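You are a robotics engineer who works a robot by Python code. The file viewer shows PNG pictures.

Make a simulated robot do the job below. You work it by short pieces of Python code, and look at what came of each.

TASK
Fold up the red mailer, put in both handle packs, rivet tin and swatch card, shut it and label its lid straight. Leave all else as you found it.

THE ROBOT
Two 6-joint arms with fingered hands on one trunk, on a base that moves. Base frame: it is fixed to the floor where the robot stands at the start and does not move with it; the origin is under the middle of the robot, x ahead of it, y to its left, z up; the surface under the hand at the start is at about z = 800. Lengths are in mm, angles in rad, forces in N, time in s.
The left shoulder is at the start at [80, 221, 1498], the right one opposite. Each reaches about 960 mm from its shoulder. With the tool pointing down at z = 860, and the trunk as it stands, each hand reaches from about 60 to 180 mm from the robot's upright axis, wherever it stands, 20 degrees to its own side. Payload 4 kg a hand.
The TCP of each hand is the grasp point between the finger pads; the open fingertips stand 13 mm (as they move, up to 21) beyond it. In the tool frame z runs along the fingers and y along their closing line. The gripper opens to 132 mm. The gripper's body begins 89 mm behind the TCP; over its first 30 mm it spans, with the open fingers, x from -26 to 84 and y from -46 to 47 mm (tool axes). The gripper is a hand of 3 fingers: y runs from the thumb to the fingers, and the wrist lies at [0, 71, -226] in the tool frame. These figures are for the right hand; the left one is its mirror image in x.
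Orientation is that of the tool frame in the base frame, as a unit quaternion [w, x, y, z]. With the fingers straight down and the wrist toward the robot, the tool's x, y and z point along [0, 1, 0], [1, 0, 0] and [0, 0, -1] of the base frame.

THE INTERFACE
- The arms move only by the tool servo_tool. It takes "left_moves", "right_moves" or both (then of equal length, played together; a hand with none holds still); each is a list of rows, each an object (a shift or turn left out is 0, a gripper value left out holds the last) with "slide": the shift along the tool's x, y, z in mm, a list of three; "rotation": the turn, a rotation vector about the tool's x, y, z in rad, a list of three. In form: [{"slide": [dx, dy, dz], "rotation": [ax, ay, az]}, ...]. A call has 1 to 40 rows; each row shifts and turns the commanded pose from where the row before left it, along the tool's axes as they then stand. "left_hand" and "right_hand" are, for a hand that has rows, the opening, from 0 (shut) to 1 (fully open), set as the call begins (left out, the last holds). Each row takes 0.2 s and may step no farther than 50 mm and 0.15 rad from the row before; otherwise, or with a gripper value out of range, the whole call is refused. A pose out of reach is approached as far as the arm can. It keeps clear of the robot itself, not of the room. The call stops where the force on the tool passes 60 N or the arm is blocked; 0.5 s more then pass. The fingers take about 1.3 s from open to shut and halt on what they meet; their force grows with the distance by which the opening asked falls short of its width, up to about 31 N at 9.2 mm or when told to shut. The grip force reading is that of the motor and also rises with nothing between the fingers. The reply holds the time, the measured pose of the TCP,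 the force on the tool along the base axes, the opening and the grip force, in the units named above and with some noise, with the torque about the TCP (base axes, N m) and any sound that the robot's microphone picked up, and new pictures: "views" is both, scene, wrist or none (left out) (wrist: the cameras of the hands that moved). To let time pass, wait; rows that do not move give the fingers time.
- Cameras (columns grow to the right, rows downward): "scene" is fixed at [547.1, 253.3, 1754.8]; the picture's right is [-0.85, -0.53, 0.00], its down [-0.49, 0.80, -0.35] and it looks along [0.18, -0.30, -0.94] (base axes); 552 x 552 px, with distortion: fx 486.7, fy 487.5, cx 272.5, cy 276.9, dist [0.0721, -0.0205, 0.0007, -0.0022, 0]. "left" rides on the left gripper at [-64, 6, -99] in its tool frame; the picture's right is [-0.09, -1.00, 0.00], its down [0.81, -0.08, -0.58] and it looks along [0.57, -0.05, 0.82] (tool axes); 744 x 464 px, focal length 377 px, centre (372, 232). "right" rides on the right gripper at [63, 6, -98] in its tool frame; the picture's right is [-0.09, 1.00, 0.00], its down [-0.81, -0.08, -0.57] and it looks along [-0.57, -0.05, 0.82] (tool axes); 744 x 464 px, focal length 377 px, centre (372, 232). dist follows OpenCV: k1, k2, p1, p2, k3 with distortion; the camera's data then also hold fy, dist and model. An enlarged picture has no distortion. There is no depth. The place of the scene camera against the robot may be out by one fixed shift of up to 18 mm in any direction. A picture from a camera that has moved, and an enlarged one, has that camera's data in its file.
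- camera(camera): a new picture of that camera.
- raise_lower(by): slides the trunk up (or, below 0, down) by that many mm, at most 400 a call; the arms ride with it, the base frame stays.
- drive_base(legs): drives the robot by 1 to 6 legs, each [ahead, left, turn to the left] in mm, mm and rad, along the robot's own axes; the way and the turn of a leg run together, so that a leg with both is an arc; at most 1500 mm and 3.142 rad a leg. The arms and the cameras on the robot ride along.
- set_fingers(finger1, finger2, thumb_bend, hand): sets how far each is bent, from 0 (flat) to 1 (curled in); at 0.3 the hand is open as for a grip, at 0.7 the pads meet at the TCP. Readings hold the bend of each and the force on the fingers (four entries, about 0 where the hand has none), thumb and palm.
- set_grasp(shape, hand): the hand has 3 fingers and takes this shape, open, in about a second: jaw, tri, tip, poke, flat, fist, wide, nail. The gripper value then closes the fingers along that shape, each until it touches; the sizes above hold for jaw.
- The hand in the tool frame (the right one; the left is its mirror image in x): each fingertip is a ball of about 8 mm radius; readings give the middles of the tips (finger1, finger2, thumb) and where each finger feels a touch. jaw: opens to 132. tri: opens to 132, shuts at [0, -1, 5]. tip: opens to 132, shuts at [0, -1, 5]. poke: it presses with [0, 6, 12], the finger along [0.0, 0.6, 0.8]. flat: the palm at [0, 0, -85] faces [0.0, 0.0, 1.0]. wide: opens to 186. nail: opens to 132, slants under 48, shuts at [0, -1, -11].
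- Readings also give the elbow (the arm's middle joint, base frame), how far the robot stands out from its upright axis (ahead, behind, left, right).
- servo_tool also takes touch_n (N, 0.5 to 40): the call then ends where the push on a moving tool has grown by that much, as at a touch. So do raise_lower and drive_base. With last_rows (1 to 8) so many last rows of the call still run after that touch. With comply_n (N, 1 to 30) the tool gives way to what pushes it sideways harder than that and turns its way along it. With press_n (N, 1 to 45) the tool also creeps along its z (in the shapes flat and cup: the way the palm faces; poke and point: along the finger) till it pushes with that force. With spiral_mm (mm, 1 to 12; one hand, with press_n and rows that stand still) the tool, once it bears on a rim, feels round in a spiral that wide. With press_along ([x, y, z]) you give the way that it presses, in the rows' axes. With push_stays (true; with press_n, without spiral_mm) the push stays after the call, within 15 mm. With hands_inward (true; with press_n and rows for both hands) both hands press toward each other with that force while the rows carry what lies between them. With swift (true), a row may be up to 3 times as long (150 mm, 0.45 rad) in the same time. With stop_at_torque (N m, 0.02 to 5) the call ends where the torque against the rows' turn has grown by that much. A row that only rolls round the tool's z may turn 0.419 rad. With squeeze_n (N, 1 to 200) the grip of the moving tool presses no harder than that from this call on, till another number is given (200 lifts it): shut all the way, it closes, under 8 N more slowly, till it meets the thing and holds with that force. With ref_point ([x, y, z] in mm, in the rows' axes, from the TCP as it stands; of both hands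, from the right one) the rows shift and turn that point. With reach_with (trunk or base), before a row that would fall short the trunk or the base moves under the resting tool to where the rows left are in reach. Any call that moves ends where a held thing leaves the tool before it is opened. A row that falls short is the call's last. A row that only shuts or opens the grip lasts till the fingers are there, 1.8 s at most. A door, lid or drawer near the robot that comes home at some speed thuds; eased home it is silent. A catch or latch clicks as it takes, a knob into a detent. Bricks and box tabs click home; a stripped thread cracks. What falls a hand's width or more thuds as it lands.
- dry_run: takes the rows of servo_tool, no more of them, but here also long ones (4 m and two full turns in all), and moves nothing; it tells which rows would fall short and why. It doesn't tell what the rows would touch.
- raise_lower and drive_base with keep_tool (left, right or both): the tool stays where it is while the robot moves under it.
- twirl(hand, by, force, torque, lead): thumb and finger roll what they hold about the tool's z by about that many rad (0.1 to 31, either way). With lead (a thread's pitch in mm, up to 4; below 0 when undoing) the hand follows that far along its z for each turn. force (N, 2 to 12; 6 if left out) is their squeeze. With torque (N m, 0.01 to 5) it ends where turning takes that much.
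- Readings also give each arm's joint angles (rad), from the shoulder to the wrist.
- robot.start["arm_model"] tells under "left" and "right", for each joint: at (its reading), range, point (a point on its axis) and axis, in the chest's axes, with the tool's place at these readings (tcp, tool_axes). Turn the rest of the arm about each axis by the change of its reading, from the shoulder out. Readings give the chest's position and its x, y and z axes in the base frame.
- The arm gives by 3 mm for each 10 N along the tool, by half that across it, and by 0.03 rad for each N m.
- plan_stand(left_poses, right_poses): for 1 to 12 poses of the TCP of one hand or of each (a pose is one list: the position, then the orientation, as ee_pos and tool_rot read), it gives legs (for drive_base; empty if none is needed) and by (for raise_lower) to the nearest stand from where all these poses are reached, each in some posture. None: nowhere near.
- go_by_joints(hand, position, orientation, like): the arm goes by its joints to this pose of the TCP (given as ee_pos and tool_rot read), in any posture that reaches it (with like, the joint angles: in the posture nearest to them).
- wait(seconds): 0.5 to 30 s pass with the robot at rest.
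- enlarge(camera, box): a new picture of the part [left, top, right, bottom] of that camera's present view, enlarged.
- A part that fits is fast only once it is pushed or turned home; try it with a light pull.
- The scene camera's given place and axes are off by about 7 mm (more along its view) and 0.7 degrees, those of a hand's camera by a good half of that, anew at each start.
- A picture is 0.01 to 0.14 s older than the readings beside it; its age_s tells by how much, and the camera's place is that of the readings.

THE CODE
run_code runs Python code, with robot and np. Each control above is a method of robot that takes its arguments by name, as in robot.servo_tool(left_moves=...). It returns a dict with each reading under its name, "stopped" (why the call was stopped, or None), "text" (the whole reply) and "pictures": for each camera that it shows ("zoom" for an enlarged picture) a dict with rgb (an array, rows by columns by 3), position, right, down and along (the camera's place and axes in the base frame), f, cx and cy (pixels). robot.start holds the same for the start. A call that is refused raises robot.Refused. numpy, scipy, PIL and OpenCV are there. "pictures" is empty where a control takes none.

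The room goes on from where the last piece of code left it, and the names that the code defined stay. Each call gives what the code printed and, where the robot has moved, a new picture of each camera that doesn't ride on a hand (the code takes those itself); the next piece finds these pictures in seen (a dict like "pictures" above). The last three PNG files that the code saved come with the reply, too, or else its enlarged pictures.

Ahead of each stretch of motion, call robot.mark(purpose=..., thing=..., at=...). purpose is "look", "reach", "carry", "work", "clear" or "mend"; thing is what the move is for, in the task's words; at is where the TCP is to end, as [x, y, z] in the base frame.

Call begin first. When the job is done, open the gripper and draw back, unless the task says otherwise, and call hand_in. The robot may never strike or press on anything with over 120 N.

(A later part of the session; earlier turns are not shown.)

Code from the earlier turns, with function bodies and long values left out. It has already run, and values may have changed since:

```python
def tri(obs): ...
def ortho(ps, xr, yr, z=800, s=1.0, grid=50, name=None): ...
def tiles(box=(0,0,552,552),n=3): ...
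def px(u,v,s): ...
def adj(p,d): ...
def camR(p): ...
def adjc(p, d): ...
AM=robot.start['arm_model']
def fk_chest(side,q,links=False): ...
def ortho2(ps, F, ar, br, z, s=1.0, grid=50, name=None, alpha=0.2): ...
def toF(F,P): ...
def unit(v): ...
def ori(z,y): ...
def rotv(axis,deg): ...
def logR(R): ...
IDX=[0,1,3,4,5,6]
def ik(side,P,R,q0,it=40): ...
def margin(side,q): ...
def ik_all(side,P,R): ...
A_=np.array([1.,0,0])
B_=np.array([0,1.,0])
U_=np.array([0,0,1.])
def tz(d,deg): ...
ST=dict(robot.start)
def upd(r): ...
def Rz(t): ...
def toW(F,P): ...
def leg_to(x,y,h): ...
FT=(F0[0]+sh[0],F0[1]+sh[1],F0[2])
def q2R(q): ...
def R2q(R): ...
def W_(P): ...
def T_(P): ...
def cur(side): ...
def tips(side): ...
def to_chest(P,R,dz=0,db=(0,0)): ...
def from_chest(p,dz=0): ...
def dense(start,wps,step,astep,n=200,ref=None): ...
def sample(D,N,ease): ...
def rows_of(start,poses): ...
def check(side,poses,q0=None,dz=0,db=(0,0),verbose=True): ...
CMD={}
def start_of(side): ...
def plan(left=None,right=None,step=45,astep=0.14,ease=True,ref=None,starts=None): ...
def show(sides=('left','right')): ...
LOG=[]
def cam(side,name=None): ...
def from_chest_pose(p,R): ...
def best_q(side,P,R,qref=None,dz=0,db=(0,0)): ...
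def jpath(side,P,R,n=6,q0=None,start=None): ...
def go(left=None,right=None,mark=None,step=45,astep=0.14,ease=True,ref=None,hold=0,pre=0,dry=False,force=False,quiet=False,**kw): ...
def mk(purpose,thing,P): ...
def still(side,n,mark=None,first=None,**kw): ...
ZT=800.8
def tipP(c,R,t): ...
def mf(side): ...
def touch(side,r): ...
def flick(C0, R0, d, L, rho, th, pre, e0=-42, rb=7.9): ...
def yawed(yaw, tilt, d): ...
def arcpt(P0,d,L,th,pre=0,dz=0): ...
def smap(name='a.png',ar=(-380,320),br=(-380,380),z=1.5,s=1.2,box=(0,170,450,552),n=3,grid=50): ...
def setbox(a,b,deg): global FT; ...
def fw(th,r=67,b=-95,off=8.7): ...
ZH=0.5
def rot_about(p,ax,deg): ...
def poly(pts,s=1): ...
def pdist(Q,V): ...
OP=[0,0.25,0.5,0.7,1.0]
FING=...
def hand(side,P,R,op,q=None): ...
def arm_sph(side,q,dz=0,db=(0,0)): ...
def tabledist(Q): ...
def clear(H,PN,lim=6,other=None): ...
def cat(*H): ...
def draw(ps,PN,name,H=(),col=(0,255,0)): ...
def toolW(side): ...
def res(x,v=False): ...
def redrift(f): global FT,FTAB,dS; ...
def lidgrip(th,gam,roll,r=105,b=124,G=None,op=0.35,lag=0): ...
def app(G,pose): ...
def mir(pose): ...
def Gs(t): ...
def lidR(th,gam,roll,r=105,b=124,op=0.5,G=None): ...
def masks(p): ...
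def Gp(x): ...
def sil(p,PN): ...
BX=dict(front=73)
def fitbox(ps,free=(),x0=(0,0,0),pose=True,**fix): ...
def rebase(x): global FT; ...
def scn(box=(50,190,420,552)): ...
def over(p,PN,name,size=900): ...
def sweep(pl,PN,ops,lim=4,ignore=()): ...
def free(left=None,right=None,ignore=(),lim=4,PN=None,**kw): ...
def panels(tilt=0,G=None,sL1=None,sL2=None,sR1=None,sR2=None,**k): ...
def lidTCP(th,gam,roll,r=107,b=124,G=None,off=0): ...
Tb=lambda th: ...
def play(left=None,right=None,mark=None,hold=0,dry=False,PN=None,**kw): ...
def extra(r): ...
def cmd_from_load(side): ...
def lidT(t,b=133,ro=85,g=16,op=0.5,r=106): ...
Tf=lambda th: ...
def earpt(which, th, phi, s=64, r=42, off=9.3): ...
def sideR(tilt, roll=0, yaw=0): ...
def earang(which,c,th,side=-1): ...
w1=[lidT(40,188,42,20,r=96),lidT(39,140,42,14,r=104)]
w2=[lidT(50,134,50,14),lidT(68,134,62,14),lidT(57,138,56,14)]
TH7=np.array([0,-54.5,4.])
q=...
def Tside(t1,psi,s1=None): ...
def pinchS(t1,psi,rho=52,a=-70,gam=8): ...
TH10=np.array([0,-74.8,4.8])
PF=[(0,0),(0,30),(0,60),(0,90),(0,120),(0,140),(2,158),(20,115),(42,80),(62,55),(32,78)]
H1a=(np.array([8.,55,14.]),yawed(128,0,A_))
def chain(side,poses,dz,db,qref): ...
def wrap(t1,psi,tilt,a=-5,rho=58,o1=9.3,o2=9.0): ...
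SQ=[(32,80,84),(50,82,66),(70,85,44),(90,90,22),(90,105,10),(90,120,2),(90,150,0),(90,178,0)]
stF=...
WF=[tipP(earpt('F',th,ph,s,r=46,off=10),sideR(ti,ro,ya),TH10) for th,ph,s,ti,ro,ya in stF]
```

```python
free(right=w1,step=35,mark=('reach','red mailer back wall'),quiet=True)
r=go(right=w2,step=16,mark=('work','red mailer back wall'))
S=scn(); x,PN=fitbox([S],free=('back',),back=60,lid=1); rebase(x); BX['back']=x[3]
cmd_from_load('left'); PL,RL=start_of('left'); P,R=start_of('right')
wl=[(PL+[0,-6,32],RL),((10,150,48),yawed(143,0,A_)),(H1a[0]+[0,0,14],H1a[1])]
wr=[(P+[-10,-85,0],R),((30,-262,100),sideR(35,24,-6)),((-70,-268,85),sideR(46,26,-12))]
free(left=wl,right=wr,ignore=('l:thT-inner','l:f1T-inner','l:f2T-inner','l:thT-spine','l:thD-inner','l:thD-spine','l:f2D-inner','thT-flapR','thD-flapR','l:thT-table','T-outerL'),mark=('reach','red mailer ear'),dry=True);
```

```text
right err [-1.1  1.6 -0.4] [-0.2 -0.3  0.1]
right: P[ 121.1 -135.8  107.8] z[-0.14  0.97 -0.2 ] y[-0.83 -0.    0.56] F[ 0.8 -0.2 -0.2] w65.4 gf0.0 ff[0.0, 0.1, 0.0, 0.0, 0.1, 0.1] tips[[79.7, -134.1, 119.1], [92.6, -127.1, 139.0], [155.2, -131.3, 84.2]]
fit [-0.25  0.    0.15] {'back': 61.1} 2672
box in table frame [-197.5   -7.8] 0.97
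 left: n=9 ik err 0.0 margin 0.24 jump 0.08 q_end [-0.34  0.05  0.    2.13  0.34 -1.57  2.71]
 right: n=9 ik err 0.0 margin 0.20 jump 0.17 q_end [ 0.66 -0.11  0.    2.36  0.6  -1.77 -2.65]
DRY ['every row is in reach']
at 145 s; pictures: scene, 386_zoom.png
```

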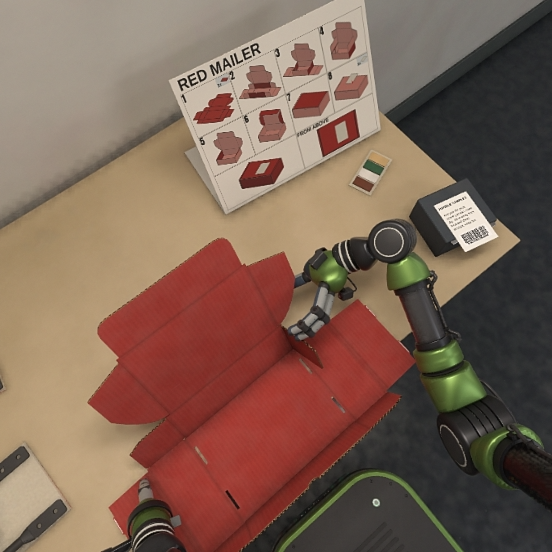

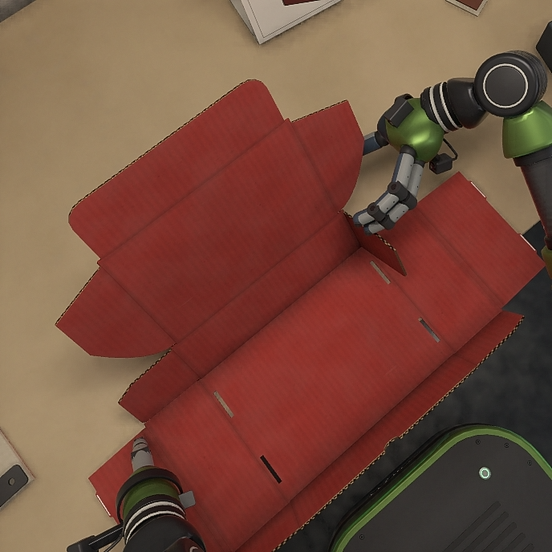

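```python
go(left=wl,right=wr,mark=('reach','red mailer ear'))
mk('reach','red mailer ear',cur('right')[0]+[-70,0,0])
r=upd(robot.raise_lower(by=170,keep_tool='both')); extra(r)
r=upd(robot.drive_base(legs=[[-70,0,0]],keep_tool='left')); extra(r); CMD.clear(); show(); print(ST['robot x, y, heading'],ST['chest position'])
P,R=cur('left')
r=still('left',5,first=list(R.T@np.array([0,0,15.5-P[2]])),press_n=26,push_stays=True,mark=('work','red mailer')); print(touch('left',r))
S=scn(); x,PN=fitbox([S],free=('back','front')); over(S,PN,'a.png'); Rp=cam('right'); draw(Rp,PN,'b.png'); Lp=cam('left'); draw(Lp,PN,'c.png')
```

```text
left err [ 1.1  0.6 -4.1] [-0.5 -0.1  0.2]
  right err [1.2 1.1 0.6] [ 0.3  0.3 -0.1]
left: P[ 9.1 55.6 23.9] z[ 0.   -0.01 -1.  ] y[-0.62  0.79 -0.01] F[ 0.2  0.9 -0.5] w131.9 gf0.0 ff[0.0, 0.0, 0.1, 0.1, 0.0, 0.0] tips[[-26.9, 120.7, 17.9], [-46.3, 106.4, 17.9], [54.9, -3.1, 21.5]]
right: P[ -68.8 -266.9   85.6] z[ 0.14  0.68 -0.72] y[-0.81  0.5   0.31] F[-0.6  0.  -0.4] w65.4 gf0.1 ff[0.0, 0.0, 0.1, 0.0, 0.0, 0.1] tips[[-108.3, -250.2, 86.7], [-94.4, -236.1, 101.5], [-34.2, -284.1, 69.8]]
left: P[ 9.2 55.7 23.8] z[ 0.   -0.01 -1.  ] y[-0.62  0.78 -0.01] F[ 0.3 -0.  -0.1] w131.9 gf0.2 ff[0.0, 0.1, 0.0, 0.0, 0.0, 0.0] tips[[-26.9, 120.8, 18.0], [-46.3, 106.4, 17.9], [55.1, -2.9, 21.2]]
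right: P[-138.8 -266.6   85.4] z[ 0.15  0.68 -0.72] y[-0.81  0.5   0.3 ] F[-0.4 -0.5 -0.3] w65.4 gf0.0 ff[0.1, 0.1, 0.0, 0.0, 0.0, 0.0] tips[[-178.4, -249.9, 86.1], [-164.6, -235.8, 101.0], [-104.1, -283.9, 69.9]]
[113.1, 388.3, -0.338] [115.6, 384.1, 1425.3]
left: P[ 9.9 54.9 12.8] z[ 0. -0. -1.] y[-0.62  0.78 -0.  ] F[-3.8  1.1 26.9] w131.9 gf0.1 ff[8.7, 7.4, 0.0, 0.0, 11.0, 0.1] tips[[-27.5, 120.7, 9.0], [-46.3, 107.0, 8.7], [55.9, -3.6, 10.0]]
[([-28.9, 123.0, 3.4], [-1.4, 2.4, -5.6]), ([-47.7, 108.5, 2.4], [-1.4, 1.4, -6.3]), ([57.1, -3.7, 1.6], [1.2, -0.1, -8.4])]
fit [ 0.   -0.25  0.  ] {'back': 61.1, 'front': 74.1} 3948
at 155 s; pictures: scene, a.png, b.png, c.png
```

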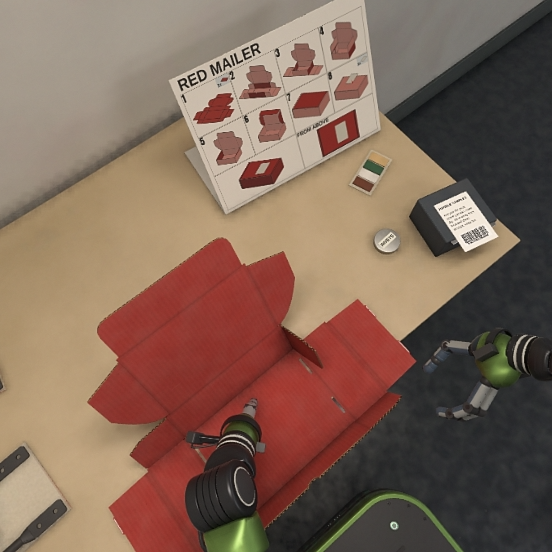

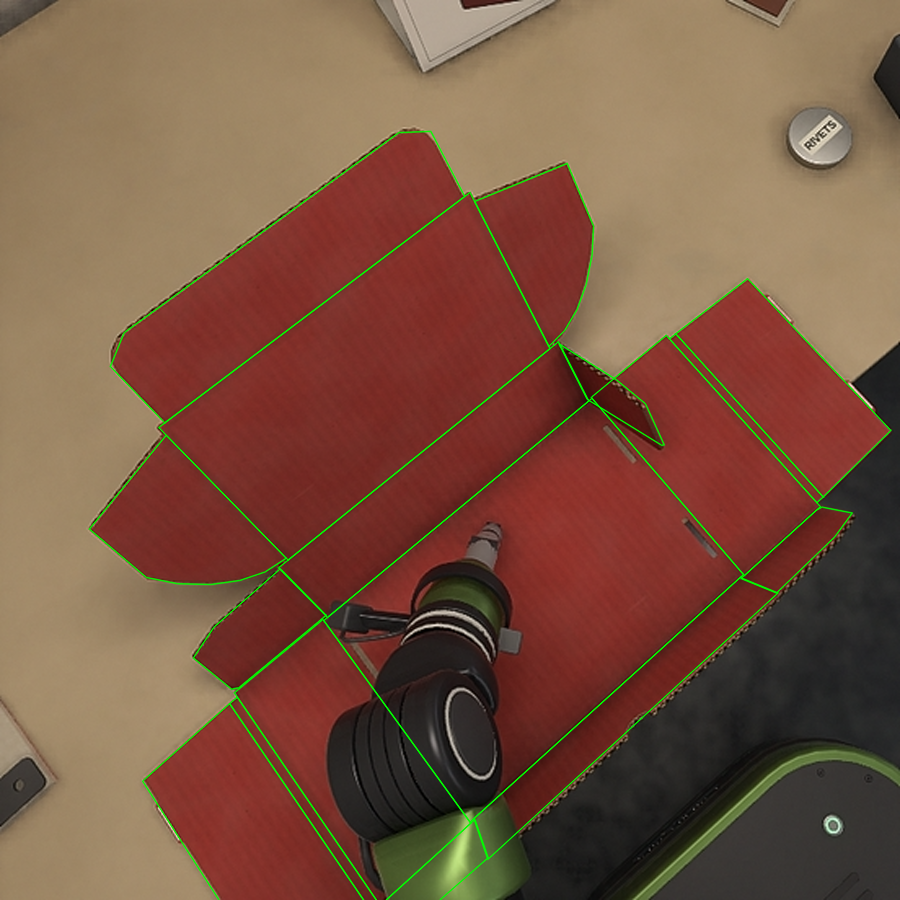

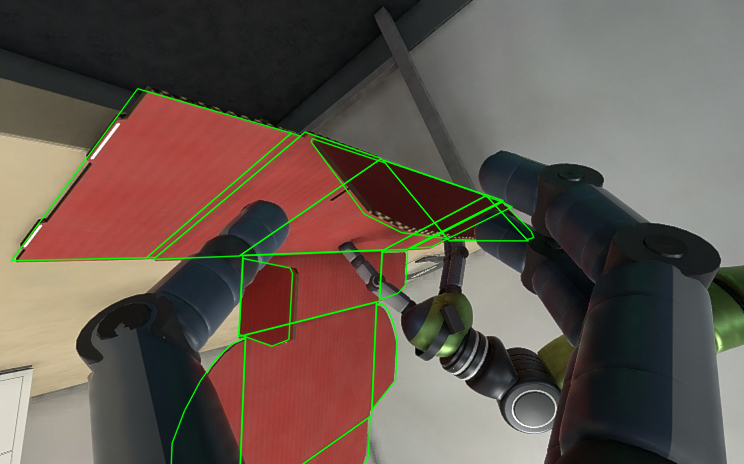

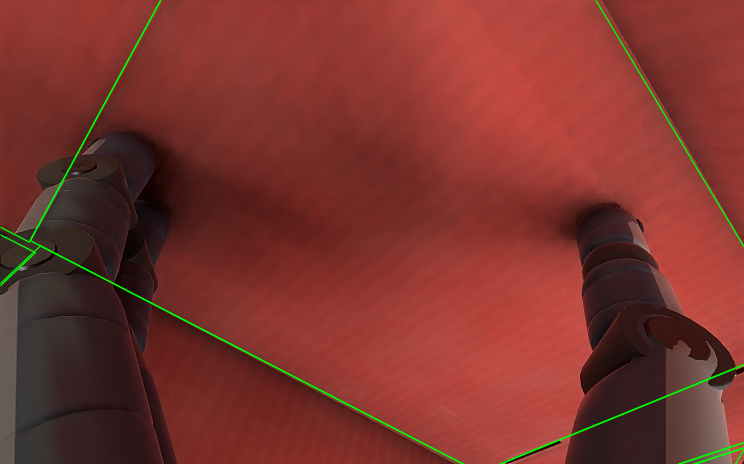

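```python
import inspect,time
print(stF); print(BX); print(OP); print(FING.round(1))
for w in WF: print(w[0].round(1),w[1][:,2].round(2),w[1][:,1].round(2))
show()
```

```text
[(73, 0, 70, 50, 26, -12), (82, 15, 66, 50, 24, -12), (82, 45, 64, 52, 20, -10), (78, 75, 64, 55, 15, -8), (73, 100, 62, 58, 10, -6), (68, 125, 60, 60, 6, -4), (66, 140, 58, 60, 4, -4)]
{'front': 73, 'back': np.float64(61.125), 'lid': 1, 'eBR': 80}
[0, 0.25, 0.5, 0.7, 1.0]
[[[ 36. -46.]
  [ 24. -14.]
  [  8.   5.]]

 [[ 46. -47.]
  [ 38. -15.]
  [ 24.   5.]]

 [[ 53. -49.]
  [ 50. -17.]
  [ 41.   4.]]

 [[ 56. -51.]
  [ 60. -17.]
  [ 54.   5.]]

 [[ 52. -50.]
  [ 64. -18.]
  [ 74.   5.]]]
[-174.2 -165.5   66.3] [ 0.13  0.63 -0.77] [-0.81  0.52  0.28]
[-151.7 -163.4   70.3] [ 0.13  0.63 -0.77] [-0.83  0.49  0.26]
[-124.8 -154.2   70.9] [ 0.11  0.61 -0.79] [-0.88  0.43  0.21]
[-111.4 -134.2   72.8] [ 0.08  0.57 -0.82] [-0.93  0.34  0.15]
[-115.8 -114.    73.8] [ 0.06  0.53 -0.85] [-0.96  0.25  0.09]
[-130.2  -95.2   71.8] [ 0.03  0.5  -0.87] [-0.99  0.16  0.05]
[-141.9  -85.7   67.6] [ 0.03  0.5  -0.87] [-0.99  0.13  0.03]
left: P[ 9.9 54.9 12.8] z[ 0. -0. -1.] y[-0.62  0.78 -0.  ] F[-3.8  1.1 26.9] w131.9 gf0.1 ff[8.7, 7.4, 0.0, 0.0, 11.0, 0.1] tips[[-27.5, 120.7, 9.0], [-46.3, 107.0, 8.7], [55.9, -3.6, 10.0]]
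right: P[-139.8 -266.8   86.3] z[ 0.15  0.68 -0.72] y[-0.81  0.5   0.3 ] F[ 0.2 -0.  -0.4] w65.4 gf0.0 ff[0.1, 0.0, 0.0, 0.1, 0.1, 0.0] tips[[-179.4, -250.2, 87.0], [-165.7, -236.1, 101.9], [-105.1, -284.1, 70.9]]
at 155 s; pictures: none, as the robot has not moved
```

```python
S=scn(); over(S,panels(**BX),'s.png')
pr=cam('right','r.png'); pl=cam('left','l.png')
```

```text
at 155 s; pictures: s.png, r.png, l.png
```

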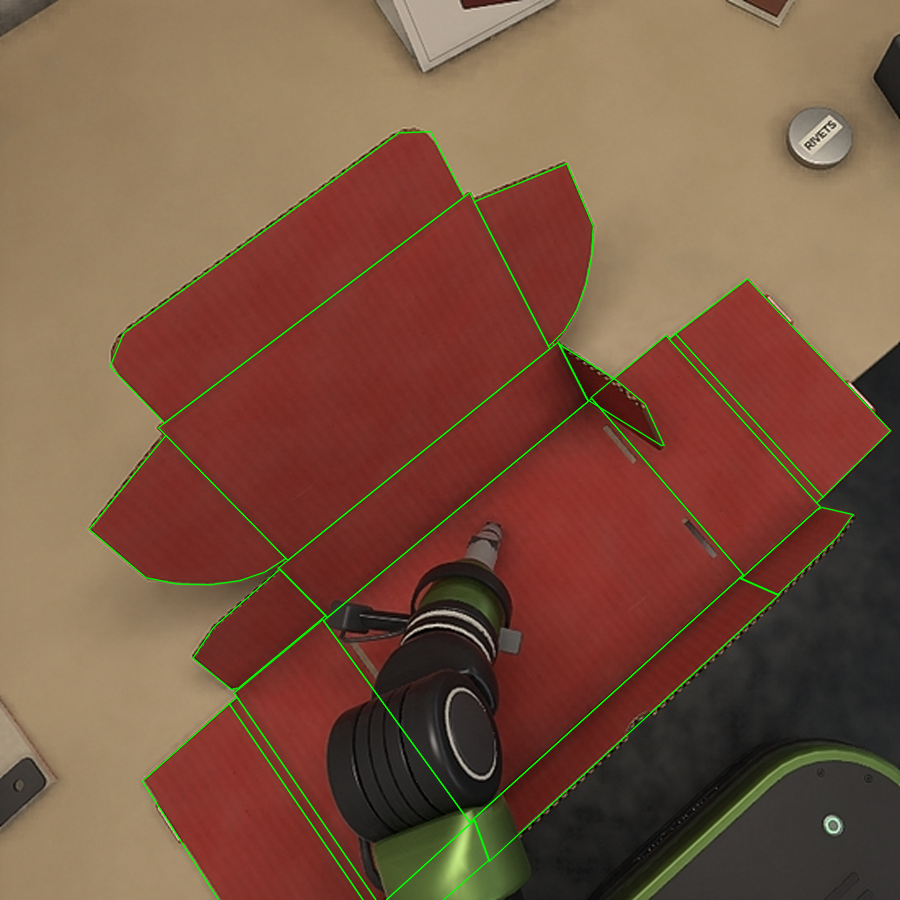

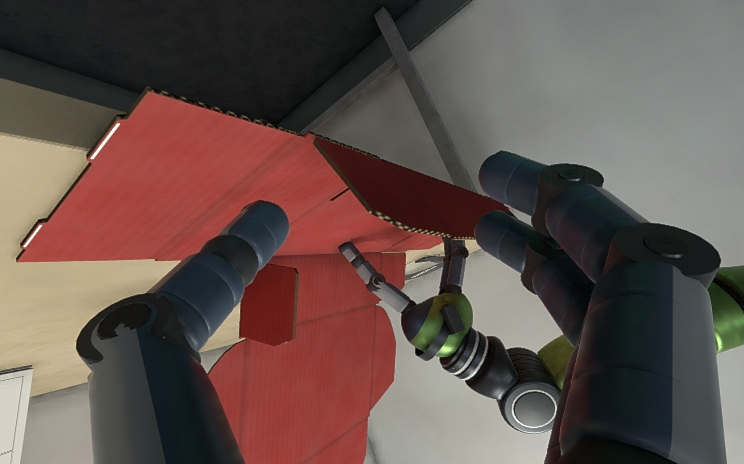

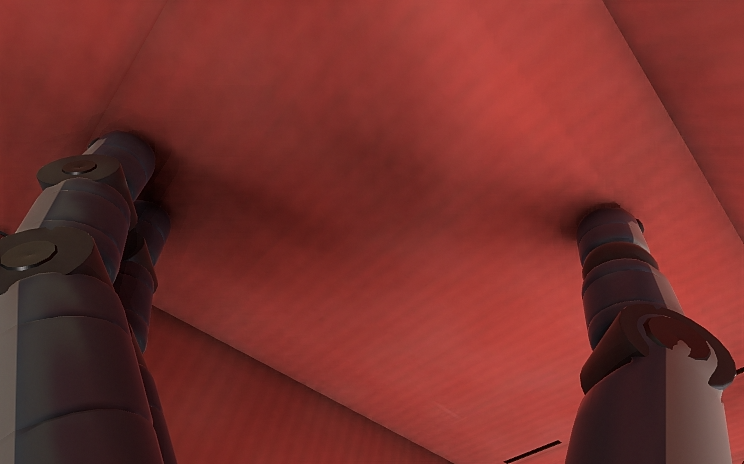

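```python
print(SQ[:3],len(SQ))
PN=panels(**BX)
nrm=(Tf(74)[:3,:3]@np.array([0,0,-1.]))
print(nrm)
W0=(WF[0][0]+nrm*16,WF[0][1])
Wa=(W0[0]+np.array([-4,-45,12]),WF[0][1])
pl=free(right=[Wa,W0],right_hand=1.0,dry=True,lim=6)
for i,(w,s) in enumerate(zip(WF,stF)):
    H=hand('right',*w,1.0); print(s[:2],clear(H,panels(**{**BX,'front':s[0],'eFR':s[1]}),5,other=hand('left',*cur('left'),1.0)))
pl=go(right=[Wa,W0]+WF,dry=True)
```

```text
[(32, 80, 84), (50, 82, 66), (70, 85, 44)] 8
[-0.961  0.    -0.276]
 right: n=4 ik err 0.2 margin 0.04 jump 0.18 q_end [ 0.35 -0.53  0.    2.12  0.43 -1.05 -2.74]
DRY ["right hand would fall short: row 2, 3, 4 (row 2: the arm would meet the robot's body; short by 15.0 mm and 0.017 rad; the last pose is in reach with the trunk moved by 150.0 mm; with reach_with the robot looks for a place from which the rows are in reach)"]
(73, 0) {'thD-earFR': 2.2, 'thT-earFR': 1.5}
(82, 15) {'thD-earFR': 3.6, 'thT-earFR': 1.4}
(82, 45) {'thD-earFR': 3.8, 'thT-earFR': 1.0}
(78, 75) {'thD-earFR': 3.0, 'thT-earFR': 0.7}
(73, 100) {'thD-earFR': 2.2, 'thT-earFR': 0.5}
(68, 125) {'thD-earFR': 1.5, 'thT-earFR': 0.3}
(66, 140) {'thD-earFR': 1.1, 'thT-earFR': 0.2}
 right: n=9 ik err 0.1 margin 0.04 jump 0.17 q_end [-0.09 -0.4   0.    2.08  0.33 -0.93 -2.84]
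DRY ["right hand would fall short: row 2, 3, 9 (row 2: the arm would meet the robot's body; short by 13.0 mm and 0.017 rad; another posture of the arm reaches the last pose; with reach_with the robot looks for a place from which the rows are in reach)"]
at 155 s; pictures: scene
```

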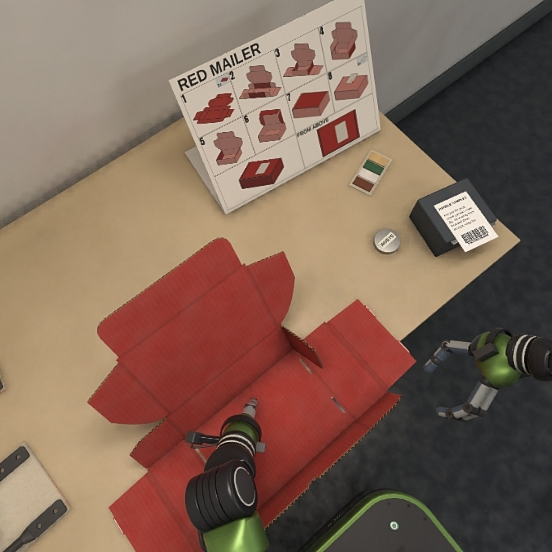

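```python
def dr(side,wps,**kw):
    pl=plan(**{side:wps},**kw); t=robot.dry_run(**{side+'_moves':rows_of(*pl[side])})['text']
    w,mm,qs=check(side,pl[side][1],verbose=False)
    return ('OK' if t.startswith('every row') else t.split('\n')[0][:150]),round(float(w),1),round(float(mm),2),qs[-1].round(2).tolist()
print(np.array(AM['right']['range']).round(2).tolist(), ST['right_joint angles'],ST.get('right_elbow'))
for tilt in(35,45,55):
  for roll in(10,26):
    for yaw in(-25,-12,0,12):
        R=sideR(tilt,roll,yaw); p=tipP(earpt('F',74,0,70,50,22),R,TH10)
        print(tilt,roll,yaw,dr('right',[p]),clear(hand('right',*p,1.0),panels(**BX),10))
```

```text
[[-1.87, 1.87], [-1.15, 2.16], [0.0, 0.0], [0.03, 2.57], [-2.86, 2.86], [-2.01, 2.01], [-3.0, 3.0]] [0.67, -0.267, 0.0, 1.995, 0.614, -1.33, -2.955] [83.4, 203.8, 1054.9]
35 10 -25 ('right hand would fall short: row 2, 3, 4 (row 2: joint 6 at its end (1 is at the shoulder); short by 19.0 mm and 0.052 rad; the last pose is in reach ', 100.1, 0.0, [0.64, -0.58, 0.0, 1.98, 1.0, -0.97, -3.0]) {}
35 10 -12 ('right hand would fall short: row 2, 3, 4 (row 2: joint 6 at its end (1 is at the shoulder); short by 35.0 mm and 0.122 rad; the last pose is in reach ', 149.5, 0.0, [0.73, -0.44, 0.0, 1.9, 1.01, -1.26, -3.0]) {}
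35 10 0 ('right hand would fall short: row 2, 3, 4, 5 (row 2: joint 6 at its end (1 is at the shoulder); short by 23.0 mm and 0.122 rad; another posture of the ', 181.2, 0.0, [0.73, -0.31, 0.0, 1.81, 1.01, -1.46, -3.0]) {}
35 10 12 ('right hand would fall short: row 2, 3, 4, 5, 6 (row 2: joint 6 at its end (1 is at the shoulder); short by 16.0 mm and 0.122 rad; another posture of t', 211.7, 0.0, [0.7, -0.18, 0.0, 1.69, 1.0, -1.62, -3.0]) {}
35 26 -25 ("right hand would fall short: row 2, 3, 4 (row 2: the arm would meet the robot's body; short by 7.0 mm and 0.017 rad; the last pose is in reach with th", 0.0, 0.09, [0.49, -0.58, 0.0, 2.07, 0.68, -0.94, -2.7]) {}
35 26 -12 ("right hand would fall short: row 3, 4 (row 3: the arm would meet the robot's body; short by 18.0 mm and 0.035 rad; the last pose is in reach with the ", 0.0, 0.05, [0.6, -0.47, 0.0, 2.01, 0.78, -1.2, -2.95]) {}
35 26 0 ('right hand would fall short: row 2, 3, 4 (row 2: joint 6 at its end (1 is at the shoulder); short by 9.0 mm and 0.035 rad; another posture of the arm ', 37.6, 0.0, [0.63, -0.36, 0.0, 1.94, 0.82, -1.4, -3.0]) {}
35 26 12 ('right hand would fall short: row 2, 3, 4, 5 (row 2: joint 6 at its end (1 is at the shoulder); short by 16.0 mm and 0.087 rad; another posture of the ', 84.2, 0.0, [0.62, -0.24, 0.0, 1.84, 0.83, -1.57, -3.0]) {}
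45 10 -25 ("right hand would fall short: row 2, 3, 4 (row 2: the arm would meet the robot's body; short by 15.0 mm and 0.017 rad; no clear posture reaches the las", 13.2, 0.0, [0.45, -0.61, 0.0, 2.08, 0.72, -0.83, -3.0]) {}
45 10 -12 ('right hand would fall short: row 2, 3, 4 (row 2: joint 6 at its end (1 is at the shoulder); short by 34.0 mm and 0.087 rad; the last pose is in reach ', 119.6, 0.0, [0.6, -0.5, 0.0, 2.02, 0.84, -1.14, -3.0]) {}
45 10 0 ('right hand would fall short: row 2, 3, 4, 5 (row 2: joint 6 at its end (1 is at the shoulder); short by 25.0 mm and 0.122 rad; another posture of the ', 174.2, 0.0, [0.64, -0.37, 0.0, 1.94, 0.88, -1.36, -3.0]) {}
45 10 12 ('right hand would fall short: row 2, 3, 4, 5, 6 (row 2: joint 6 at its end (1 is at the shoulder); short by 16.0 mm and 0.122 rad; another posture of t', 216.5, 0.0, [0.64, -0.25, 0.0, 1.84, 0.9, -1.54, -3.0]) {}
45 26 -25 ("right hand would fall short: row 2, 3, 4 (row 2: the arm would meet the robot's body; short by 13.0 mm and 0.017 rad; the last pose is in reach with t", 0.1, 0.11, [0.28, -0.59, 0.0, 2.14, 0.34, -0.9, -2.42]) {}
45 26 -12 ("right hand would fall short: row 3, 4 (row 3: the arm would meet the robot's body; short by 31.0 mm and 0.0 rad; the last pose is in reach with the tr", 0.0, 0.07, [0.43, -0.51, 0.0, 2.1, 0.56, -1.1, -2.81]) {}
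45 26 0 ('right hand would fall short: row 3 (row 3: joint 6 at its end (1 is at the shoulder); short by 23.0 mm and 0.052 rad; the last pose is in reach with t', 16.2, 0.0, [0.51, -0.41, 0.0, 2.04, 0.66, -1.29, -3.0]) {}
45 26 12 ('right hand would fall short: row 2, 3, 4 (row 2: joint 6 at its end (1 is at the shoulder); short by 28.0 mm and 0.122 rad; another posture of the arm', 81.9, 0.0, [0.54, -0.31, 0.0, 1.97, 0.71, -1.47, -3.0]) {}
55 10 -25 ("right hand would fall short: row 2, 3, 4 (row 2: the arm would meet the robot's body; short by 16.0 mm and 0.035 rad; the last pose is in reach with t", 0.1, 0.05, [0.23, -0.62, 0.0, 2.14, 0.33, -0.78, -2.7]) {}
55 10 -12 ('right hand would fall short: row 2, 3, 4 (row 2: joint 6 at its end (1 is at the shoulder); short by 24.0 mm and 0.07 rad; the last pose is in reach w', 62.9, 0.0, [0.42, -0.54, 0.0, 2.11, 0.61, -1.01, -3.0]) {}
55 10 0 ('right hand would fall short: row 2, 3, 4, 5 (row 2: joint 6 at its end (1 is at the shoulder); short by 25.0 mm and 0.122 rad; the last pose is in rea', 155.9, 0.0, [0.52, -0.43, 0.0, 2.05, 0.72, -1.24, -3.0]) {}
55 10 12 ('right hand would fall short: row 2, 3, 4, 5, 6 (row 2: joint 6 at its end (1 is at the shoulder); short by 18.0 mm and 0.14 rad; another posture of th', 217.6, 0.0, [0.56, -0.32, 0.0, 1.97, 0.77, -1.43, -3.0]) {}
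55 26 -25 ("right hand would fall short: row 2, 3, 4 (row 2: the arm would meet the robot's body; short by 15.0 mm and 0.035 rad; another posture of the arm reach", 0.1, 0.13, [0.06, -0.56, 0.0, 2.18, -0.0, -0.96, -2.14]) {}
55 26 -12 ("right hand would fall short: row 3, 4 (row 3: the arm would meet the robot's body; short by 39.0 mm and 0.052 rad; the last pose is in reach with the ", 0.1, 0.08, [0.24, -0.53, 0.0, 2.16, 0.28, -1.04, -2.61]) {}
55 26 0 ("right hand would fall short: row 3, 4 (row 3: the arm would meet the robot's body; short by 20.0 mm and 0.052 rad; the last pose is in reach with the ", 0.0, 0.03, [0.35, -0.46, 0.0, 2.13, 0.45, -1.18, -2.94]) {}
55 26 12 ('right hand would fall short: row 2, 3, 4 (row 2: joint 6 at its end (1 is at the shoulder); short by 12.0 mm and 0.052 rad; another posture of the arm', 69.8, 0.0, [0.42, -0.38, 0.0, 2.07, 0.56, -1.34, -3.0]) {}
at 155 s; pictures: scene
```

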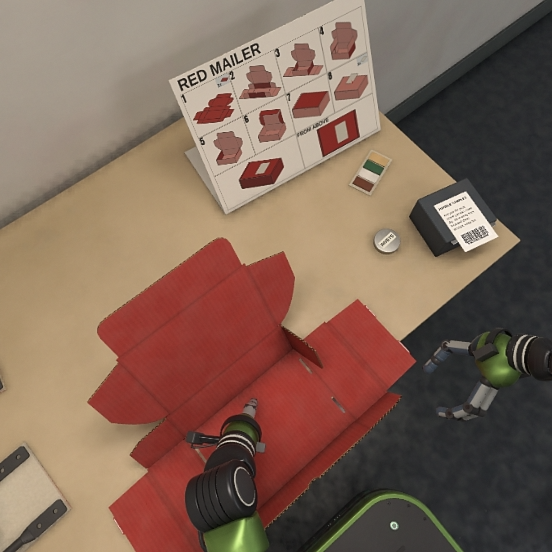

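```python
def elb(side,q): return fk_chest(side,np.array(q),True)[2][3]
print('now',elb('right',ST['right_joint angles']).round(0))
pl=plan(right=[Wa,W0]+WF); w,mm,qs=check('right',pl['right'][1],verbose=False)
for i,q in enumerate(qs): print(i+1,elb('right',q).round(0),q.round(2))
PFp=[pinchS(t,p,55,-70,-10) for t,p in PF]; print(PF)
SQp=[wrap(*s)[0] for s in SQ]
def chain2(side,poses,dz,db,qref):
    q=best_q(side,*poses[0],qref=qref,dz=dz,db=db)
    if q is None: return None
    ps=plan(**{side:poses[1:]},starts={side:poses[0]},step=25,astep=0.1,ease=False)[side][1] if len(poses)>1 else []
    w,mm,qs=check(side,[poses[0]]+ps,q0=q,dz=dz,db=db,verbose=False); qs=np.array(qs)
    E=np.array([elb(side,q) for q in qs]); rr=np.hypot(E[:,0],E[:,1])
    return (round(float(w),1),round(float(mm),2),'dq',round(float(np.abs(np.diff(qs,axis=0)).max()),2) if len(qs)>1 else 0,'elb',int(rr.min()),E[rr.argmin()].round(0).tolist(),qs[0].round(1)[IDX].tolist(),qs[-1].round(1)[IDX].tolist())
qr=np.array(ST['right_joint angles']); ql=np.array(ST['left_joint angles'])
for dz,db in[(0,(0,0)),(70,(0,0)),(150,(0,0)),(0,(-60,0)),(0,(0,60)),(70,(-50,0)),(70,(0,60)),(0,(-50,60))]:
    print('dz',dz,'db',db)
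    print('  L ',chain2('left',[cur('left')],dz,db,ql))
    print('  WF',chain2('right',[cur('right'),Wa,W0]+WF,dz,db,qr))
    print('  PF',chain2('right',PFp,dz,db,[0.3,-0.5,0,2.1,0.4,-1,-1]))
    print('  SQ',chain2('right',SQp,dz,db,[0.3,0,0,1.5,0.4,-1,-1]))
```

```text
now [  27. -182. -371.]
1 [  12. -170. -368.] [ 0.67 -0.32  0.    2.03  0.6  -1.32 -2.97]
2 [ -26. -147. -355.] [ 0.63 -0.44  0.    2.11  0.56 -1.25 -2.96]
3 [ -60. -154. -346.] [ 0.46 -0.51  0.    2.13  0.49 -1.12 -2.84]
4 [ -57. -177. -350.] [ 0.31 -0.48  0.    2.11  0.41 -1.06 -2.69]
5 [ -26. -196. -362.] [ 0.24 -0.38  0.    2.06  0.4  -1.06 -2.7 ]
6 [ -10. -209. -367.] [ 0.14 -0.33  0.    2.03  0.37 -1.04 -2.73]
7 [ -12. -216. -367.] [ 0.05 -0.33  0.    2.05  0.34 -1.01 -2.77]
8 [ -23. -225. -364.] [-0.04 -0.37  0.    2.07  0.32 -0.97 -2.83]
9 [ -36. -230. -360.] [-0.09 -0.4   0.    2.08  0.33 -0.93 -2.84]
[(0, 0), (0, 30), (0, 60), (0, 90), (0, 120), (0, 140), (2, 158), (20, 115), (42, 80), (62, 55), (32, 78)]
dz 0 db (0, 0)
  L  (0.0, 0.56, 'dq', 0, 'elb', 251, [154.0, 199.0, -367.0], [-0.3, 0.1, 1.5, 0.4, -1.1, 2.4], [-0.3, 0.1, 1.5, 0.4, -1.1, 2.4])
  WF (0.1, 0.03, 'dq', 0.11, 'elb', 149, [-31.0, -146.0, -354.0], [0.7, -0.3, 2.0, 0.6, -1.3, -2.9], [-0.1, -0.4, 2.1, 0.3, -0.9, -2.8])
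  PF (33.8, 0.0, 'dq', 0.49, 'elb', 200, [-41.0, -196.0, -358.0], [0.2, -0.4, 1.5, 0.2, -0.2, -0.2], [-0.4, -0.3, 1.3, -2.2, -1.4, 0.6])
  SQ (0.1, 0.09, 'dq', 0.17, 'elb', 262, [196.0, -175.0, -353.0], [0.4, 0.4, 0.9, 0.7, -1.7, -2.1], [-0.3, 0.2, 1.4, -0.7, -1.8, -1.4])
dz 70 db (0, 0)
  L  (0.2, 0.67, 'dq', 0, 'elb', 256, [166.0, 195.0, -364.0], [-0.3, 0.2, 1.3, 0.5, -0.9, 2.3], [-0.3, 0.2, 1.3, 0.5, -0.9, 2.3])
  WF (0.1, 0.1, 'dq', 0.11, 'elb', 151, [-25.0, -150.0, -356.0], [0.7, -0.2, 1.8, -2.5, 1.2, 0.1], [-0.1, -0.4, 1.9, -2.7, 0.7, 0.2])
  PF (862.1, 0.0, 'dq', 0.97, 'elb', 201, [-9.0, -201.0, -367.0], [0.2, -0.3, 1.1, 2.0, -0.0, -2.0], [0.1, -0.5, 1.5, 2.9, -0.0, -3.0])
  SQ None
dz 150 db (0, 0)
  L  (0.0, 0.8, 'dq', 0, 'elb', 276, [207.0, 183.0, -350.0], [-0.3, 0.3, 0.8, 0.7, -0.6, 2.1], [-0.3, 0.3, 0.8, 0.7, -0.6, 2.1])
  WF (0.0, 0.22, 'dq', 0.11, 'elb', 163, [-5.0, -164.0, -364.0], [0.7, -0.2, 1.5, -2.4, 1.0, -0.1], [-0.1, -0.3, 1.6, -2.6, 0.5, 0.0])
  PF None
  SQ None
dz 0 db (-60, 0)
  L  (0.0, 0.62, 'dq', 0, 'elb', 283, [213.0, 187.0, -349.0], [-0.2, 0.3, 1.3, 0.5, -1.0, 2.4], [-0.2, 0.3, 1.3, 0.5, -1.0, 2.4])
  WF (0.0, 0.16, 'dq', 0.09, 'elb', 184, [5.0, -184.0, -368.0], [0.5, -0.1, 1.9, 0.6, -1.3, -2.8], [-0.1, -0.2, 2.0, 0.3, -1.0, -2.8])
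  PF (50.4, 0.0, 'dq', 0.36, 'elb', 210, [8.0, -211.0, -370.0], [0.1, -0.3, 1.4, -0.0, -0.2, 0.0], [-0.3, -0.2, 1.2, -2.2, -1.3, 0.6])
  SQ (0.1, 0.17, 'dq', 0.4, 'elb', 299, [251.0, -162.0, -327.0], [0.4, 0.7, 0.3, 0.7, -1.4, -2.2], [-0.3, 0.4, 1.1, -0.7, -1.7, -1.3])
dz 0 db (0, 60)
  L  (0.0, 0.43, 'dq', 0, 'elb', 248, [171.0, 180.0, -361.0], [-0.4, 0.2, 1.4, 0.4, -1.0, 2.6], [-0.4, 0.2, 1.4, 0.4, -1.0, 2.6])
  WF (0.1, 0.21, 'dq', 0.08, 'elb', 147, [-21.0, -146.0, -356.0], [0.8, -0.1, 1.9, -2.5, 1.4, 0.1], [0.2, -0.4, 2.1, -2.6, 1.0, 0.0])
  PF (187.9, 0.0, 'dq', 0.77, 'elb', 170, [-11.0, -170.0, -363.0], [0.5, -0.4, 1.5, 0.9, -0.4, -1.1], [-0.1, -0.4, 1.4, -2.4, -1.1, 0.8])
  SQ (0.0, 0.15, 'dq', 0.23, 'elb', 267, [185.0, -194.0, -359.0], [0.5, 0.5, 0.7, 0.6, -1.7, -2.2], [-0.2, 0.2, 1.4, -0.7, -1.7, -1.5])
dz 70 db (-50, 0)
  L  (0.1, 0.75, 'dq', 0, 'elb', 286, [219.0, 185.0, -346.0], [-0.2, 0.3, 1.0, 0.5, -0.8, 2.3], [-0.2, 0.3, 1.0, 0.5, -0.8, 2.3])
  WF (0.1, 0.02, 'dq', 0.09, 'elb', 180, [2.0, -181.0, -367.0], [0.6, -0.1, 1.7, 0.6, -1.1, -3.0], [-0.1, -0.3, 1.8, 0.4, -0.8, -2.9])
  PF (1548.8, 0.0, 'dq', 5.38, 'elb', 222, [47.0, -217.0, -375.0], [0.2, -0.2, 1.0, 0.5, -0.0, -0.5], [-0.5, 2.2, 0.0, 2.0, 1.7, 3.0])
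  SQ None
dz 70 db (0, 60)
  L  (0.0, 0.53, 'dq', 0, 'elb', 253, [184.0, 174.0, -357.0], [-0.4, 0.2, 1.2, 0.4, -0.8, 2.5], [-0.4, 0.2, 1.2, 0.4, -0.8, 2.5])
  WF (0.0, 0.27, 'dq', 0.08, 'elb', 151, [-14.0, -151.0, -359.0], [0.8, -0.1, 1.7, -2.5, 1.3, -0.0], [0.2, -0.4, 1.9, -2.6, 0.9, -0.1])
  PF (841.5, 0.0, 'dq', 0.82, 'elb', 196, [23.0, -195.0, -372.0], [0.5, -0.2, 1.1, 1.5, -0.3, -1.7], [0.1, -0.4, 1.4, 2.9, -0.0, -3.0])
  SQ None
dz 0 db (-50, 60)
  L  (0.0, 0.5, 'dq', 0, 'elb', 273, [217.0, 167.0, -344.0], [-0.4, 0.3, 1.2, 0.4, -1.0, 2.5], [-0.4, 0.3, 1.2, 0.4, -1.0, 2.5])
  WF (26.1, 0.0, 'dq', 0.07, 'elb', 178, [5.0, -178.0, -368.0], [0.7, -0.0, 1.8, 0.6, -1.4, -3.0], [0.1, -0.3, 2.0, 0.5, -1.0, -3.0])
  PF (165.7, 0.0, 'dq', 0.5, 'elb', 196, [15.0, -196.0, -371.0], [0.4, -0.3, 1.4, 0.6, -0.3, -0.8], [-0.1, -0.3, 1.3, -2.4, -1.1, 0.8])
  SQ None
at 155 s; pictures: none, as the robot has not moved
```

```python
PF=[(0,0),(0,30),(0,60),(0,90),(0,115),(0,135),(10,100),(35,62),(62,45),(32,66)]
def bestchain(side,poses,dz,db):
    out=[]
    for q in ik_all(side,*to_chest(np.array(poses[0][0],float),poses[0][1],dz,db)):
        ps=plan(**{side:poses[1:]},starts={side:poses[0]},step=25,astep=0.1,ease=False)[side][1]
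        w,mm,qs=check(side,[poses[0]]+ps,q0=q,dz=dz,db=db,verbose=False); qs=np.array(qs)
        E=np.array([elb(side,q) for q in qs]); rr=np.hypot(E[:,0],E[:,1])
        if w<2: out.append((round(float(mm),2),round(float(np.abs(np.diff(qs,axis=0)).max()),2),int(rr.min()),qs[0].round(1)[IDX].tolist(),qs[-1].round(1)[IDX].tolist()))
    return out
t0=time.time()
for dz,db in[(0,(-60,0)),(-50,(-60,0)),(-100,(-70,0)),(-50,(-60,-50)),(-100,(-70,-50)),(-100,(-100,-100)),(-160,(-100,-40))]:
    print('dz',dz,'db',db)
    print('  L ',chain2('left',[cur('left')],dz,db,ql)[:7])
    print('  WF',chain2('right',[cur('right'),Wa,W0]+WF,dz,db,qr))
    for gam in(-10,5):
        print('  PF',gam,bestchain('right',[pinchS(t,p,55,-70,gam) for t,p in PF],dz,db))
    print('  SQ',bestchain('right',SQp,dz,db))
print(time.time()-t0)
```

```text
dz 0 db (-60, 0)
  L  (0.0, 0.62, 'dq', 0, 'elb', 283, [213.0, 187.0, -349.0])
  WF (0.0, 0.16, 'dq', 0.09, 'elb', 184, [5.0, -184.0, -368.0], [0.5, -0.1, 1.9, 0.6, -1.3, -2.8], [-0.1, -0.2, 2.0, 0.3, -1.0, -2.8])
  PF -10 [(0.26, 0.36, 210, [0.1, -0.3, 1.4, -0.0, -0.2, 0.0], [-0.3, -0.2, 1.3, -2.1, -1.2, 0.7])]
  PF 5 [(0.59, 0.32, 198, [0.4, -0.2, 1.4, 0.9, -0.5, -1.2], [-0.4, -0.3, 1.6, -1.8, -1.1, 0.2])]
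  SQ [(0.17, 0.4, 299, [0.4, 0.7, 0.3, 0.7, -1.4, -2.2], [-0.3, 0.4, 1.1, -0.7, -1.7, -1.3])]
dz -50 db (-60, 0)
  L  (0.0, 0.55, 'dq', 0, 'elb', 282, [211.0, 188.0, -349.0])
  WF (0.0, 0.21, 'dq', 0.09, 'elb', 186, [10.0, -187.0, -369.0], [0.5, -0.1, 2.0, 0.5, -1.4, -2.8], [-0.1, -0.2, 2.1, 0.3, -1.1, -2.8])
  PF -10 [(0.28, 0.23, 207, [0.1, -0.3, 1.6, -0.0, -0.4, 0.0], [-0.3, -0.3, 1.5, -2.0, -1.1, 0.5])]
  PF 5 [(0.63, 0.22, 190, [0.4, -0.3, 1.6, 0.7, -0.6, -1.0], [-0.4, -0.4, 1.8, -1.7, -1.1, 0.1])]
  SQ [(0.06, 0.17, 299, [0.4, 0.5, 0.8, 0.7, -1.7, -2.0], [-0.3, 0.4, 1.3, -0.7, -1.9, -1.4])]
dz -100 db (-70, 0)
  L  (0.0, 0.5, 'dq', 0, 'elb', 291, [224.0, 185.0, -343.0])
  WF (0.0, 0.26, 'dq', 0.08, 'elb', 197, [15.0, -197.0, -371.0], [0.5, -0.0, 2.1, 0.5, -1.5, -2.7], [-0.1, -0.2, 2.2, 0.3, -1.3, -2.7])
  PF -10 [(0.3, 0.17, 208, [0.1, -0.4, 1.8, -0.0, -0.5, 0.0], [-0.3, -0.3, 1.7, -1.9, -1.1, 0.4])]
  PF 5 [(0.63, 0.17, 188, [0.4, -0.3, 1.8, 0.6, -0.7, -0.8], [-0.3, -0.4, 1.9, -1.6, -1.0, -0.1])]
  SQ []
dz -50 db (-60, -50)
  L  (0.1, 0.65, 'dq', 0, 'elb', 287, [203.0, 203.0, -353.0])
  WF (0.0, 0.35, 'dq', 0.1, 'elb', 193, [-15.0, -193.0, -365.0], [0.4, -0.2, 2.1, 0.5, -1.3, -2.7], [-0.2, -0.2, 2.1, 0.2, -1.1, -2.6])
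  PF -10 [(0.42, 0.18, 229, [-0.1, -0.4, 1.6, -0.4, -0.4, 0.5], [-0.5, -0.3, 1.5, -1.9, -1.3, 0.4]), (0.12, 0.18, 229, [-0.1, -0.4, 1.6, 2.7, 0.4, -2.6], [-0.5, -0.3, 1.5, 1.2, 1.3, -2.7])]
  PF 5 [(0.59, 0.22, 203, [0.2, -0.4, 1.6, 0.5, -0.5, -0.7], [-0.6, -0.3, 1.7, -1.6, -1.2, 0.0])]
  SQ [(0.03, 0.14, 296, [0.3, 0.5, 0.9, 0.7, -1.7, -1.9], [-0.4, 0.5, 1.2, -0.7, -1.9, -1.4])]
dz -100 db (-70, -50)
  L  (0.0, 0.59, 'dq', 0, 'elb', 296, [218.0, 202.0, -348.0])
  WF (0.1, 0.26, 'dq', 0.09, 'elb', 200, [7.0, -201.0, -370.0], [0.4, -0.1, 2.1, 0.5, -1.5, -2.6], [-0.2, -0.1, 2.2, 0.2, -1.2, -2.6])
  PF -10 [(0.43, 0.15, 230, [-0.1, -0.4, 1.8, -0.3, -0.6, 0.4], [-0.5, -0.3, 1.7, -1.9, -1.2, 0.3])]
  PF 5 [(0.66, 0.17, 204, [0.2, -0.4, 1.8, 0.4, -0.6, -0.5], [-0.5, -0.3, 1.9, -1.6, -1.2, -0.1])]
  SQ []
dz -100 db (-100, -100)
  L  (0.1, 0.66, 'dq', 0, 'elb', 324, [242.0, 216.0, -337.0])
  WF (0.0, 0.31, 'dq', 0.09, 'elb', 218, [25.0, -217.0, -373.0], [0.2, -0.1, 2.1, 0.4, -1.4, -2.4], [-0.4, -0.0, 2.0, 0.1, -1.2, -2.5])
  PF -10 [(0.5, 0.11, 232, [-0.3, -0.3, 1.7, -0.5, -0.7, 0.7], [-0.6, -0.2, 1.6, -1.8, -1.3, 0.2])]
  PF 5 [(0.62, 0.16, 223, [-0.0, -0.3, 1.7, 0.1, -0.6, -0.1], [-0.6, -0.2, 1.8, -1.6, -1.3, -0.2])]
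  SQ []
dz -160 db (-100, -40)
  L  (0.0, 0.53, 'dq', 0, 'elb', 322, [258.0, 194.0, -328.0])
  WF (0.0, 0.21, 'dq', 0.08, 'elb', 223, [50.0, -217.0, -376.0], [0.4, 0.0, 2.2, 0.5, -1.6, -2.5], [-0.2, 0.0, 2.2, 0.2, -1.4, -2.6])
  PF -10 [(0.43, 0.12, 223, [-0.0, -0.3, 1.9, -0.2, -0.8, 0.3], [-0.4, -0.3, 1.8, -1.8, -1.1, 0.1])]
  PF 5 [(0.53, 0.13, 205, [0.2, -0.3, 1.9, 0.3, -0.8, -0.4], [-0.4, -0.3, 2.0, -1.5, -1.1, -0.3])]
  SQ []
8.399919271469116
at 155 s; pictures: none, as the robot has not moved
```

```python
x,y,h=ST['robot x, y, heading']; print(T_([x,y,ZT]).round(1),np.degrees(h-FT[2]))
for dz,db in[(0,(-60,-30)),(-25,(-60,-30)),(-25,(-75,-20)),(0,(-55,-60)),(-25,(-55,-60))]:
    print('dz',dz,'db',db)
    print('  L ',chain2('left',[cur('left')],dz,db,ql)[:7])
    print('  WF',chain2('right',[cur('right'),Wa,W0]+WF,dz,db,qr))
    for gam in(-10,5):
        print('  PF',gam,bestchain('right',[pinchS(t,p,55,-70,gam) for t,p in PF],dz,db))
    print('  SQ',bestchain('right',SQp,dz,db))
```

```text
[-521.1   21.4    0. ] -1.2706530876550182
dz 0 db (-60, -30)
  L  (0.1, 0.68, 'dq', 0, 'elb', 285, [207.0, 197.0, -351.0])
  WF (0.0, 0.23, 'dq', 0.09, 'elb', 187, [-11.0, -187.0, -365.0], [0.5, -0.2, 1.9, 0.5, -1.2, -2.8], [-0.2, -0.2, 1.9, 0.2, -0.9, -2.7])
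  PF -10 [(0.36, 0.27, 219, [0.0, -0.3, 1.4, -0.4, -0.3, 0.5], [-0.4, -0.2, 1.3, -2.0, -1.3, 0.6]), (0.14, 0.27, 219, [0.0, -0.3, 1.4, 2.7, 0.3, -2.6], [-0.4, -0.2, 1.3, 1.1, 1.3, -2.5])]
  PF 5 [(0.54, 0.32, 203, [0.3, -0.3, 1.4, 0.8, -0.4, -1.0], [-0.5, -0.3, 1.5, -1.7, -1.2, 0.2])]
  SQ [(0.15, 0.26, 297, [0.3, 0.6, 0.5, 0.7, -1.5, -2.1], [-0.4, 0.4, 1.1, -0.7, -1.8, -1.3])]
dz -25 db (-60, -30)
  L  (0.2, 0.64, 'dq', 0, 'elb', 284, [205.0, 197.0, -352.0])
  WF (0.0, 0.27, 'dq', 0.09, 'elb', 187, [-9.0, -187.0, -366.0], [0.5, -0.2, 2.0, 0.5, -1.3, -2.7], [-0.2, -0.2, 2.0, 0.2, -1.0, -2.7])
  PF -10 [(0.36, 0.23, 219, [0.0, -0.3, 1.5, -0.3, -0.3, 0.4], [-0.4, -0.3, 1.4, -2.0, -1.3, 0.5]), (0.05, 0.23, 219, [0.0, -0.3, 1.5, 2.8, 0.3, -2.7], [-0.4, -0.3, 1.4, 1.2, 1.3, -2.6])]
  PF 5 [(0.59, 0.26, 199, [0.3, -0.3, 1.5, 0.7, -0.5, -0.9], [-0.5, -0.3, 1.6, -1.7, -1.2, 0.1])]
  SQ [(0.09, 0.19, 296, [0.3, 0.5, 0.7, 0.7, -1.6, -2.0], [-0.4, 0.4, 1.2, -0.7, -1.8, -1.3])]
dz -25 db (-75, -20)
  L  (0.2, 0.64, 'dq', 0, 'elb', 293, [222.0, 192.0, -345.0])
  WF (0.0, 0.26, 'dq', 0.09, 'elb', 193, [8.0, -193.0, -370.0], [0.5, -0.1, 1.9, 0.5, -1.3, -2.7], [-0.1, -0.2, 2.0, 0.3, -1.0, -2.7])
  PF -10 [(0.32, 0.24, 217, [0.0, -0.3, 1.5, -0.2, -0.3, 0.3], [-0.4, -0.2, 1.4, -2.0, -1.2, 0.6])]
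  PF 5 [(0.63, 0.24, 203, [0.3, -0.3, 1.5, 0.7, -0.5, -0.9], [-0.4, -0.3, 1.6, -1.7, -1.1, 0.1])]
  SQ [(0.12, 0.24, 308, [0.3, 0.6, 0.6, 0.7, -1.5, -2.1], [-0.3, 0.5, 1.1, -0.7, -1.8, -1.4])]
dz 0 db (-55, -60)
  L  (0.1, 0.74, 'dq', 0, 'elb', 285, [198.0, 206.0, -355.0])
  WF (0.0, 0.3, 'dq', 0.1, 'elb', 191, [-8.0, -191.0, -366.0], [0.4, -0.2, 1.9, 0.5, -1.2, -2.7], [-0.3, -0.2, 1.9, 0.2, -0.9, -2.6])
  PF -10 [(0.36, 0.17, 229, [-0.1, -0.3, 1.4, -0.7, -0.3, 0.9], [-0.6, -0.2, 1.3, -1.9, -1.4, 0.6]), (0.25, 0.17, 229, [-0.1, -0.3, 1.4, 2.4, 0.3, -2.3], [-0.6, -0.2, 1.3, 1.2, 1.4, -2.6])]
  PF 5 [(0.46, 0.33, 209, [0.1, -0.3, 1.4, 0.7, -0.3, -0.8], [-0.6, -0.3, 1.5, -1.7, -1.3, 0.2])]
  SQ [(0.13, 0.2, 292, [0.3, 0.5, 0.7, 0.7, -1.5, -2.0], [-0.4, 0.5, 1.1, -0.7, -1.8, -1.2])]
dz -25 db (-55, -60)
  L  (0.1, 0.7, 'dq', 0, 'elb', 285, [196.0, 207.0, -356.0])
  WF (0.0, 0.33, 'dq', 0.1, 'elb', 191, [-7.0, -192.0, -367.0], [0.4, -0.2, 2.0, 0.5, -1.3, -2.7], [-0.3, -0.2, 2.0, 0.1, -1.0, -2.6])
  PF -10 [(0.45, 0.17, 231, [-0.1, -0.3, 1.5, -0.6, -0.4, 0.7], [-0.6, -0.2, 1.4, -1.9, -1.4, 0.5]), (0.18, 0.17, 231, [-0.1, -0.3, 1.5, 2.6, 0.4, -2.4], [-0.6, -0.2, 1.4, 1.2, 1.4, -2.7])]
  PF 5 [(0.51, 0.26, 208, [0.1, -0.3, 1.5, 0.5, -0.4, -0.7], [-0.6, -0.3, 1.6, -1.7, -1.3, 0.1])]
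  SQ [(0.07, 0.16, 292, [0.3, 0.5, 0.9, 0.7, -1.6, -2.0], [-0.4, 0.5, 1.1, -0.7, -1.8, -1.3])]
at 155 s; pictures: none, as the robot has not moved
```

```python
mk('reach','red mailer (front right ear)',cur('right')[0]+np.array([-62,-22,0]))
r=upd(robot.drive_base(legs=[[-61.5,-23.0,0.0]],keep_tool='left')); LOG.append(r['text']); CMD.clear(); extra(r); show()
x,y,h=ST['robot x, y, heading']; print(T_([x,y,ZT]).round(1),np.degrees(h-FT[2]))
pl=free(right=[(W0[0]+np.array([-6,-40,10]),W0[1]),W0],right_hand=1.0,dry=True,lim=6)
pl=go(right=[W0]+WF,dry=True)
S=scn(); x,PN=fitbox([S]); 
pr=cam('right','r.png'); x,PN=fitbox([pr]); draw(pr,panels(**BX),'r.png')
```

```text
left: P[10.2 56.3 12.7] z[ 0.    0.01 -1.  ] y[-0.62  0.78  0.  ] F[-6.2 -0.3 28. ] w131.8 gf0.0 ff[11.7, 5.6, 0.0, 0.1, 10.0, 0.1] tips[[-27.1, 122.8, 7.9], [-46.1, 107.5, 8.2], [56.2, -2.1, 9.5]]
right: P[-201.7 -288.    86.4] z[ 0.15  0.68 -0.72] y[-0.81  0.5   0.3 ] F[-0.5 -0.2 -0.1] w65.4 gf0.1 ff[0.1, 0.0, 0.1, 0.1, 0.0, 0.0] tips[[-241.3, -271.4, 87.1], [-227.5, -257.2, 102.0], [-166.9, -305.3, 71.0]]
[-577.6   -4.6    0. ] -1.2706530876550182
 right: n=4 ik err 0.1 margin 0.11 jump 0.17 q_end [ 0.17 -0.38  0.    2.04  0.32 -1.03 -2.53]
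DRY ['every row is in reach']
 right: n=9 ik err 0.1 margin 0.09 jump 0.18 q_end [-0.14 -0.23  0.    1.95  0.27 -0.95 -2.76]
DRY ['every row is in reach']
fit [ 0.   -0.5  -0.15] {} 4024
fit [ 3.    3.   -0.52] {} 2546
at 158 s; pictures: scene, r.png
```

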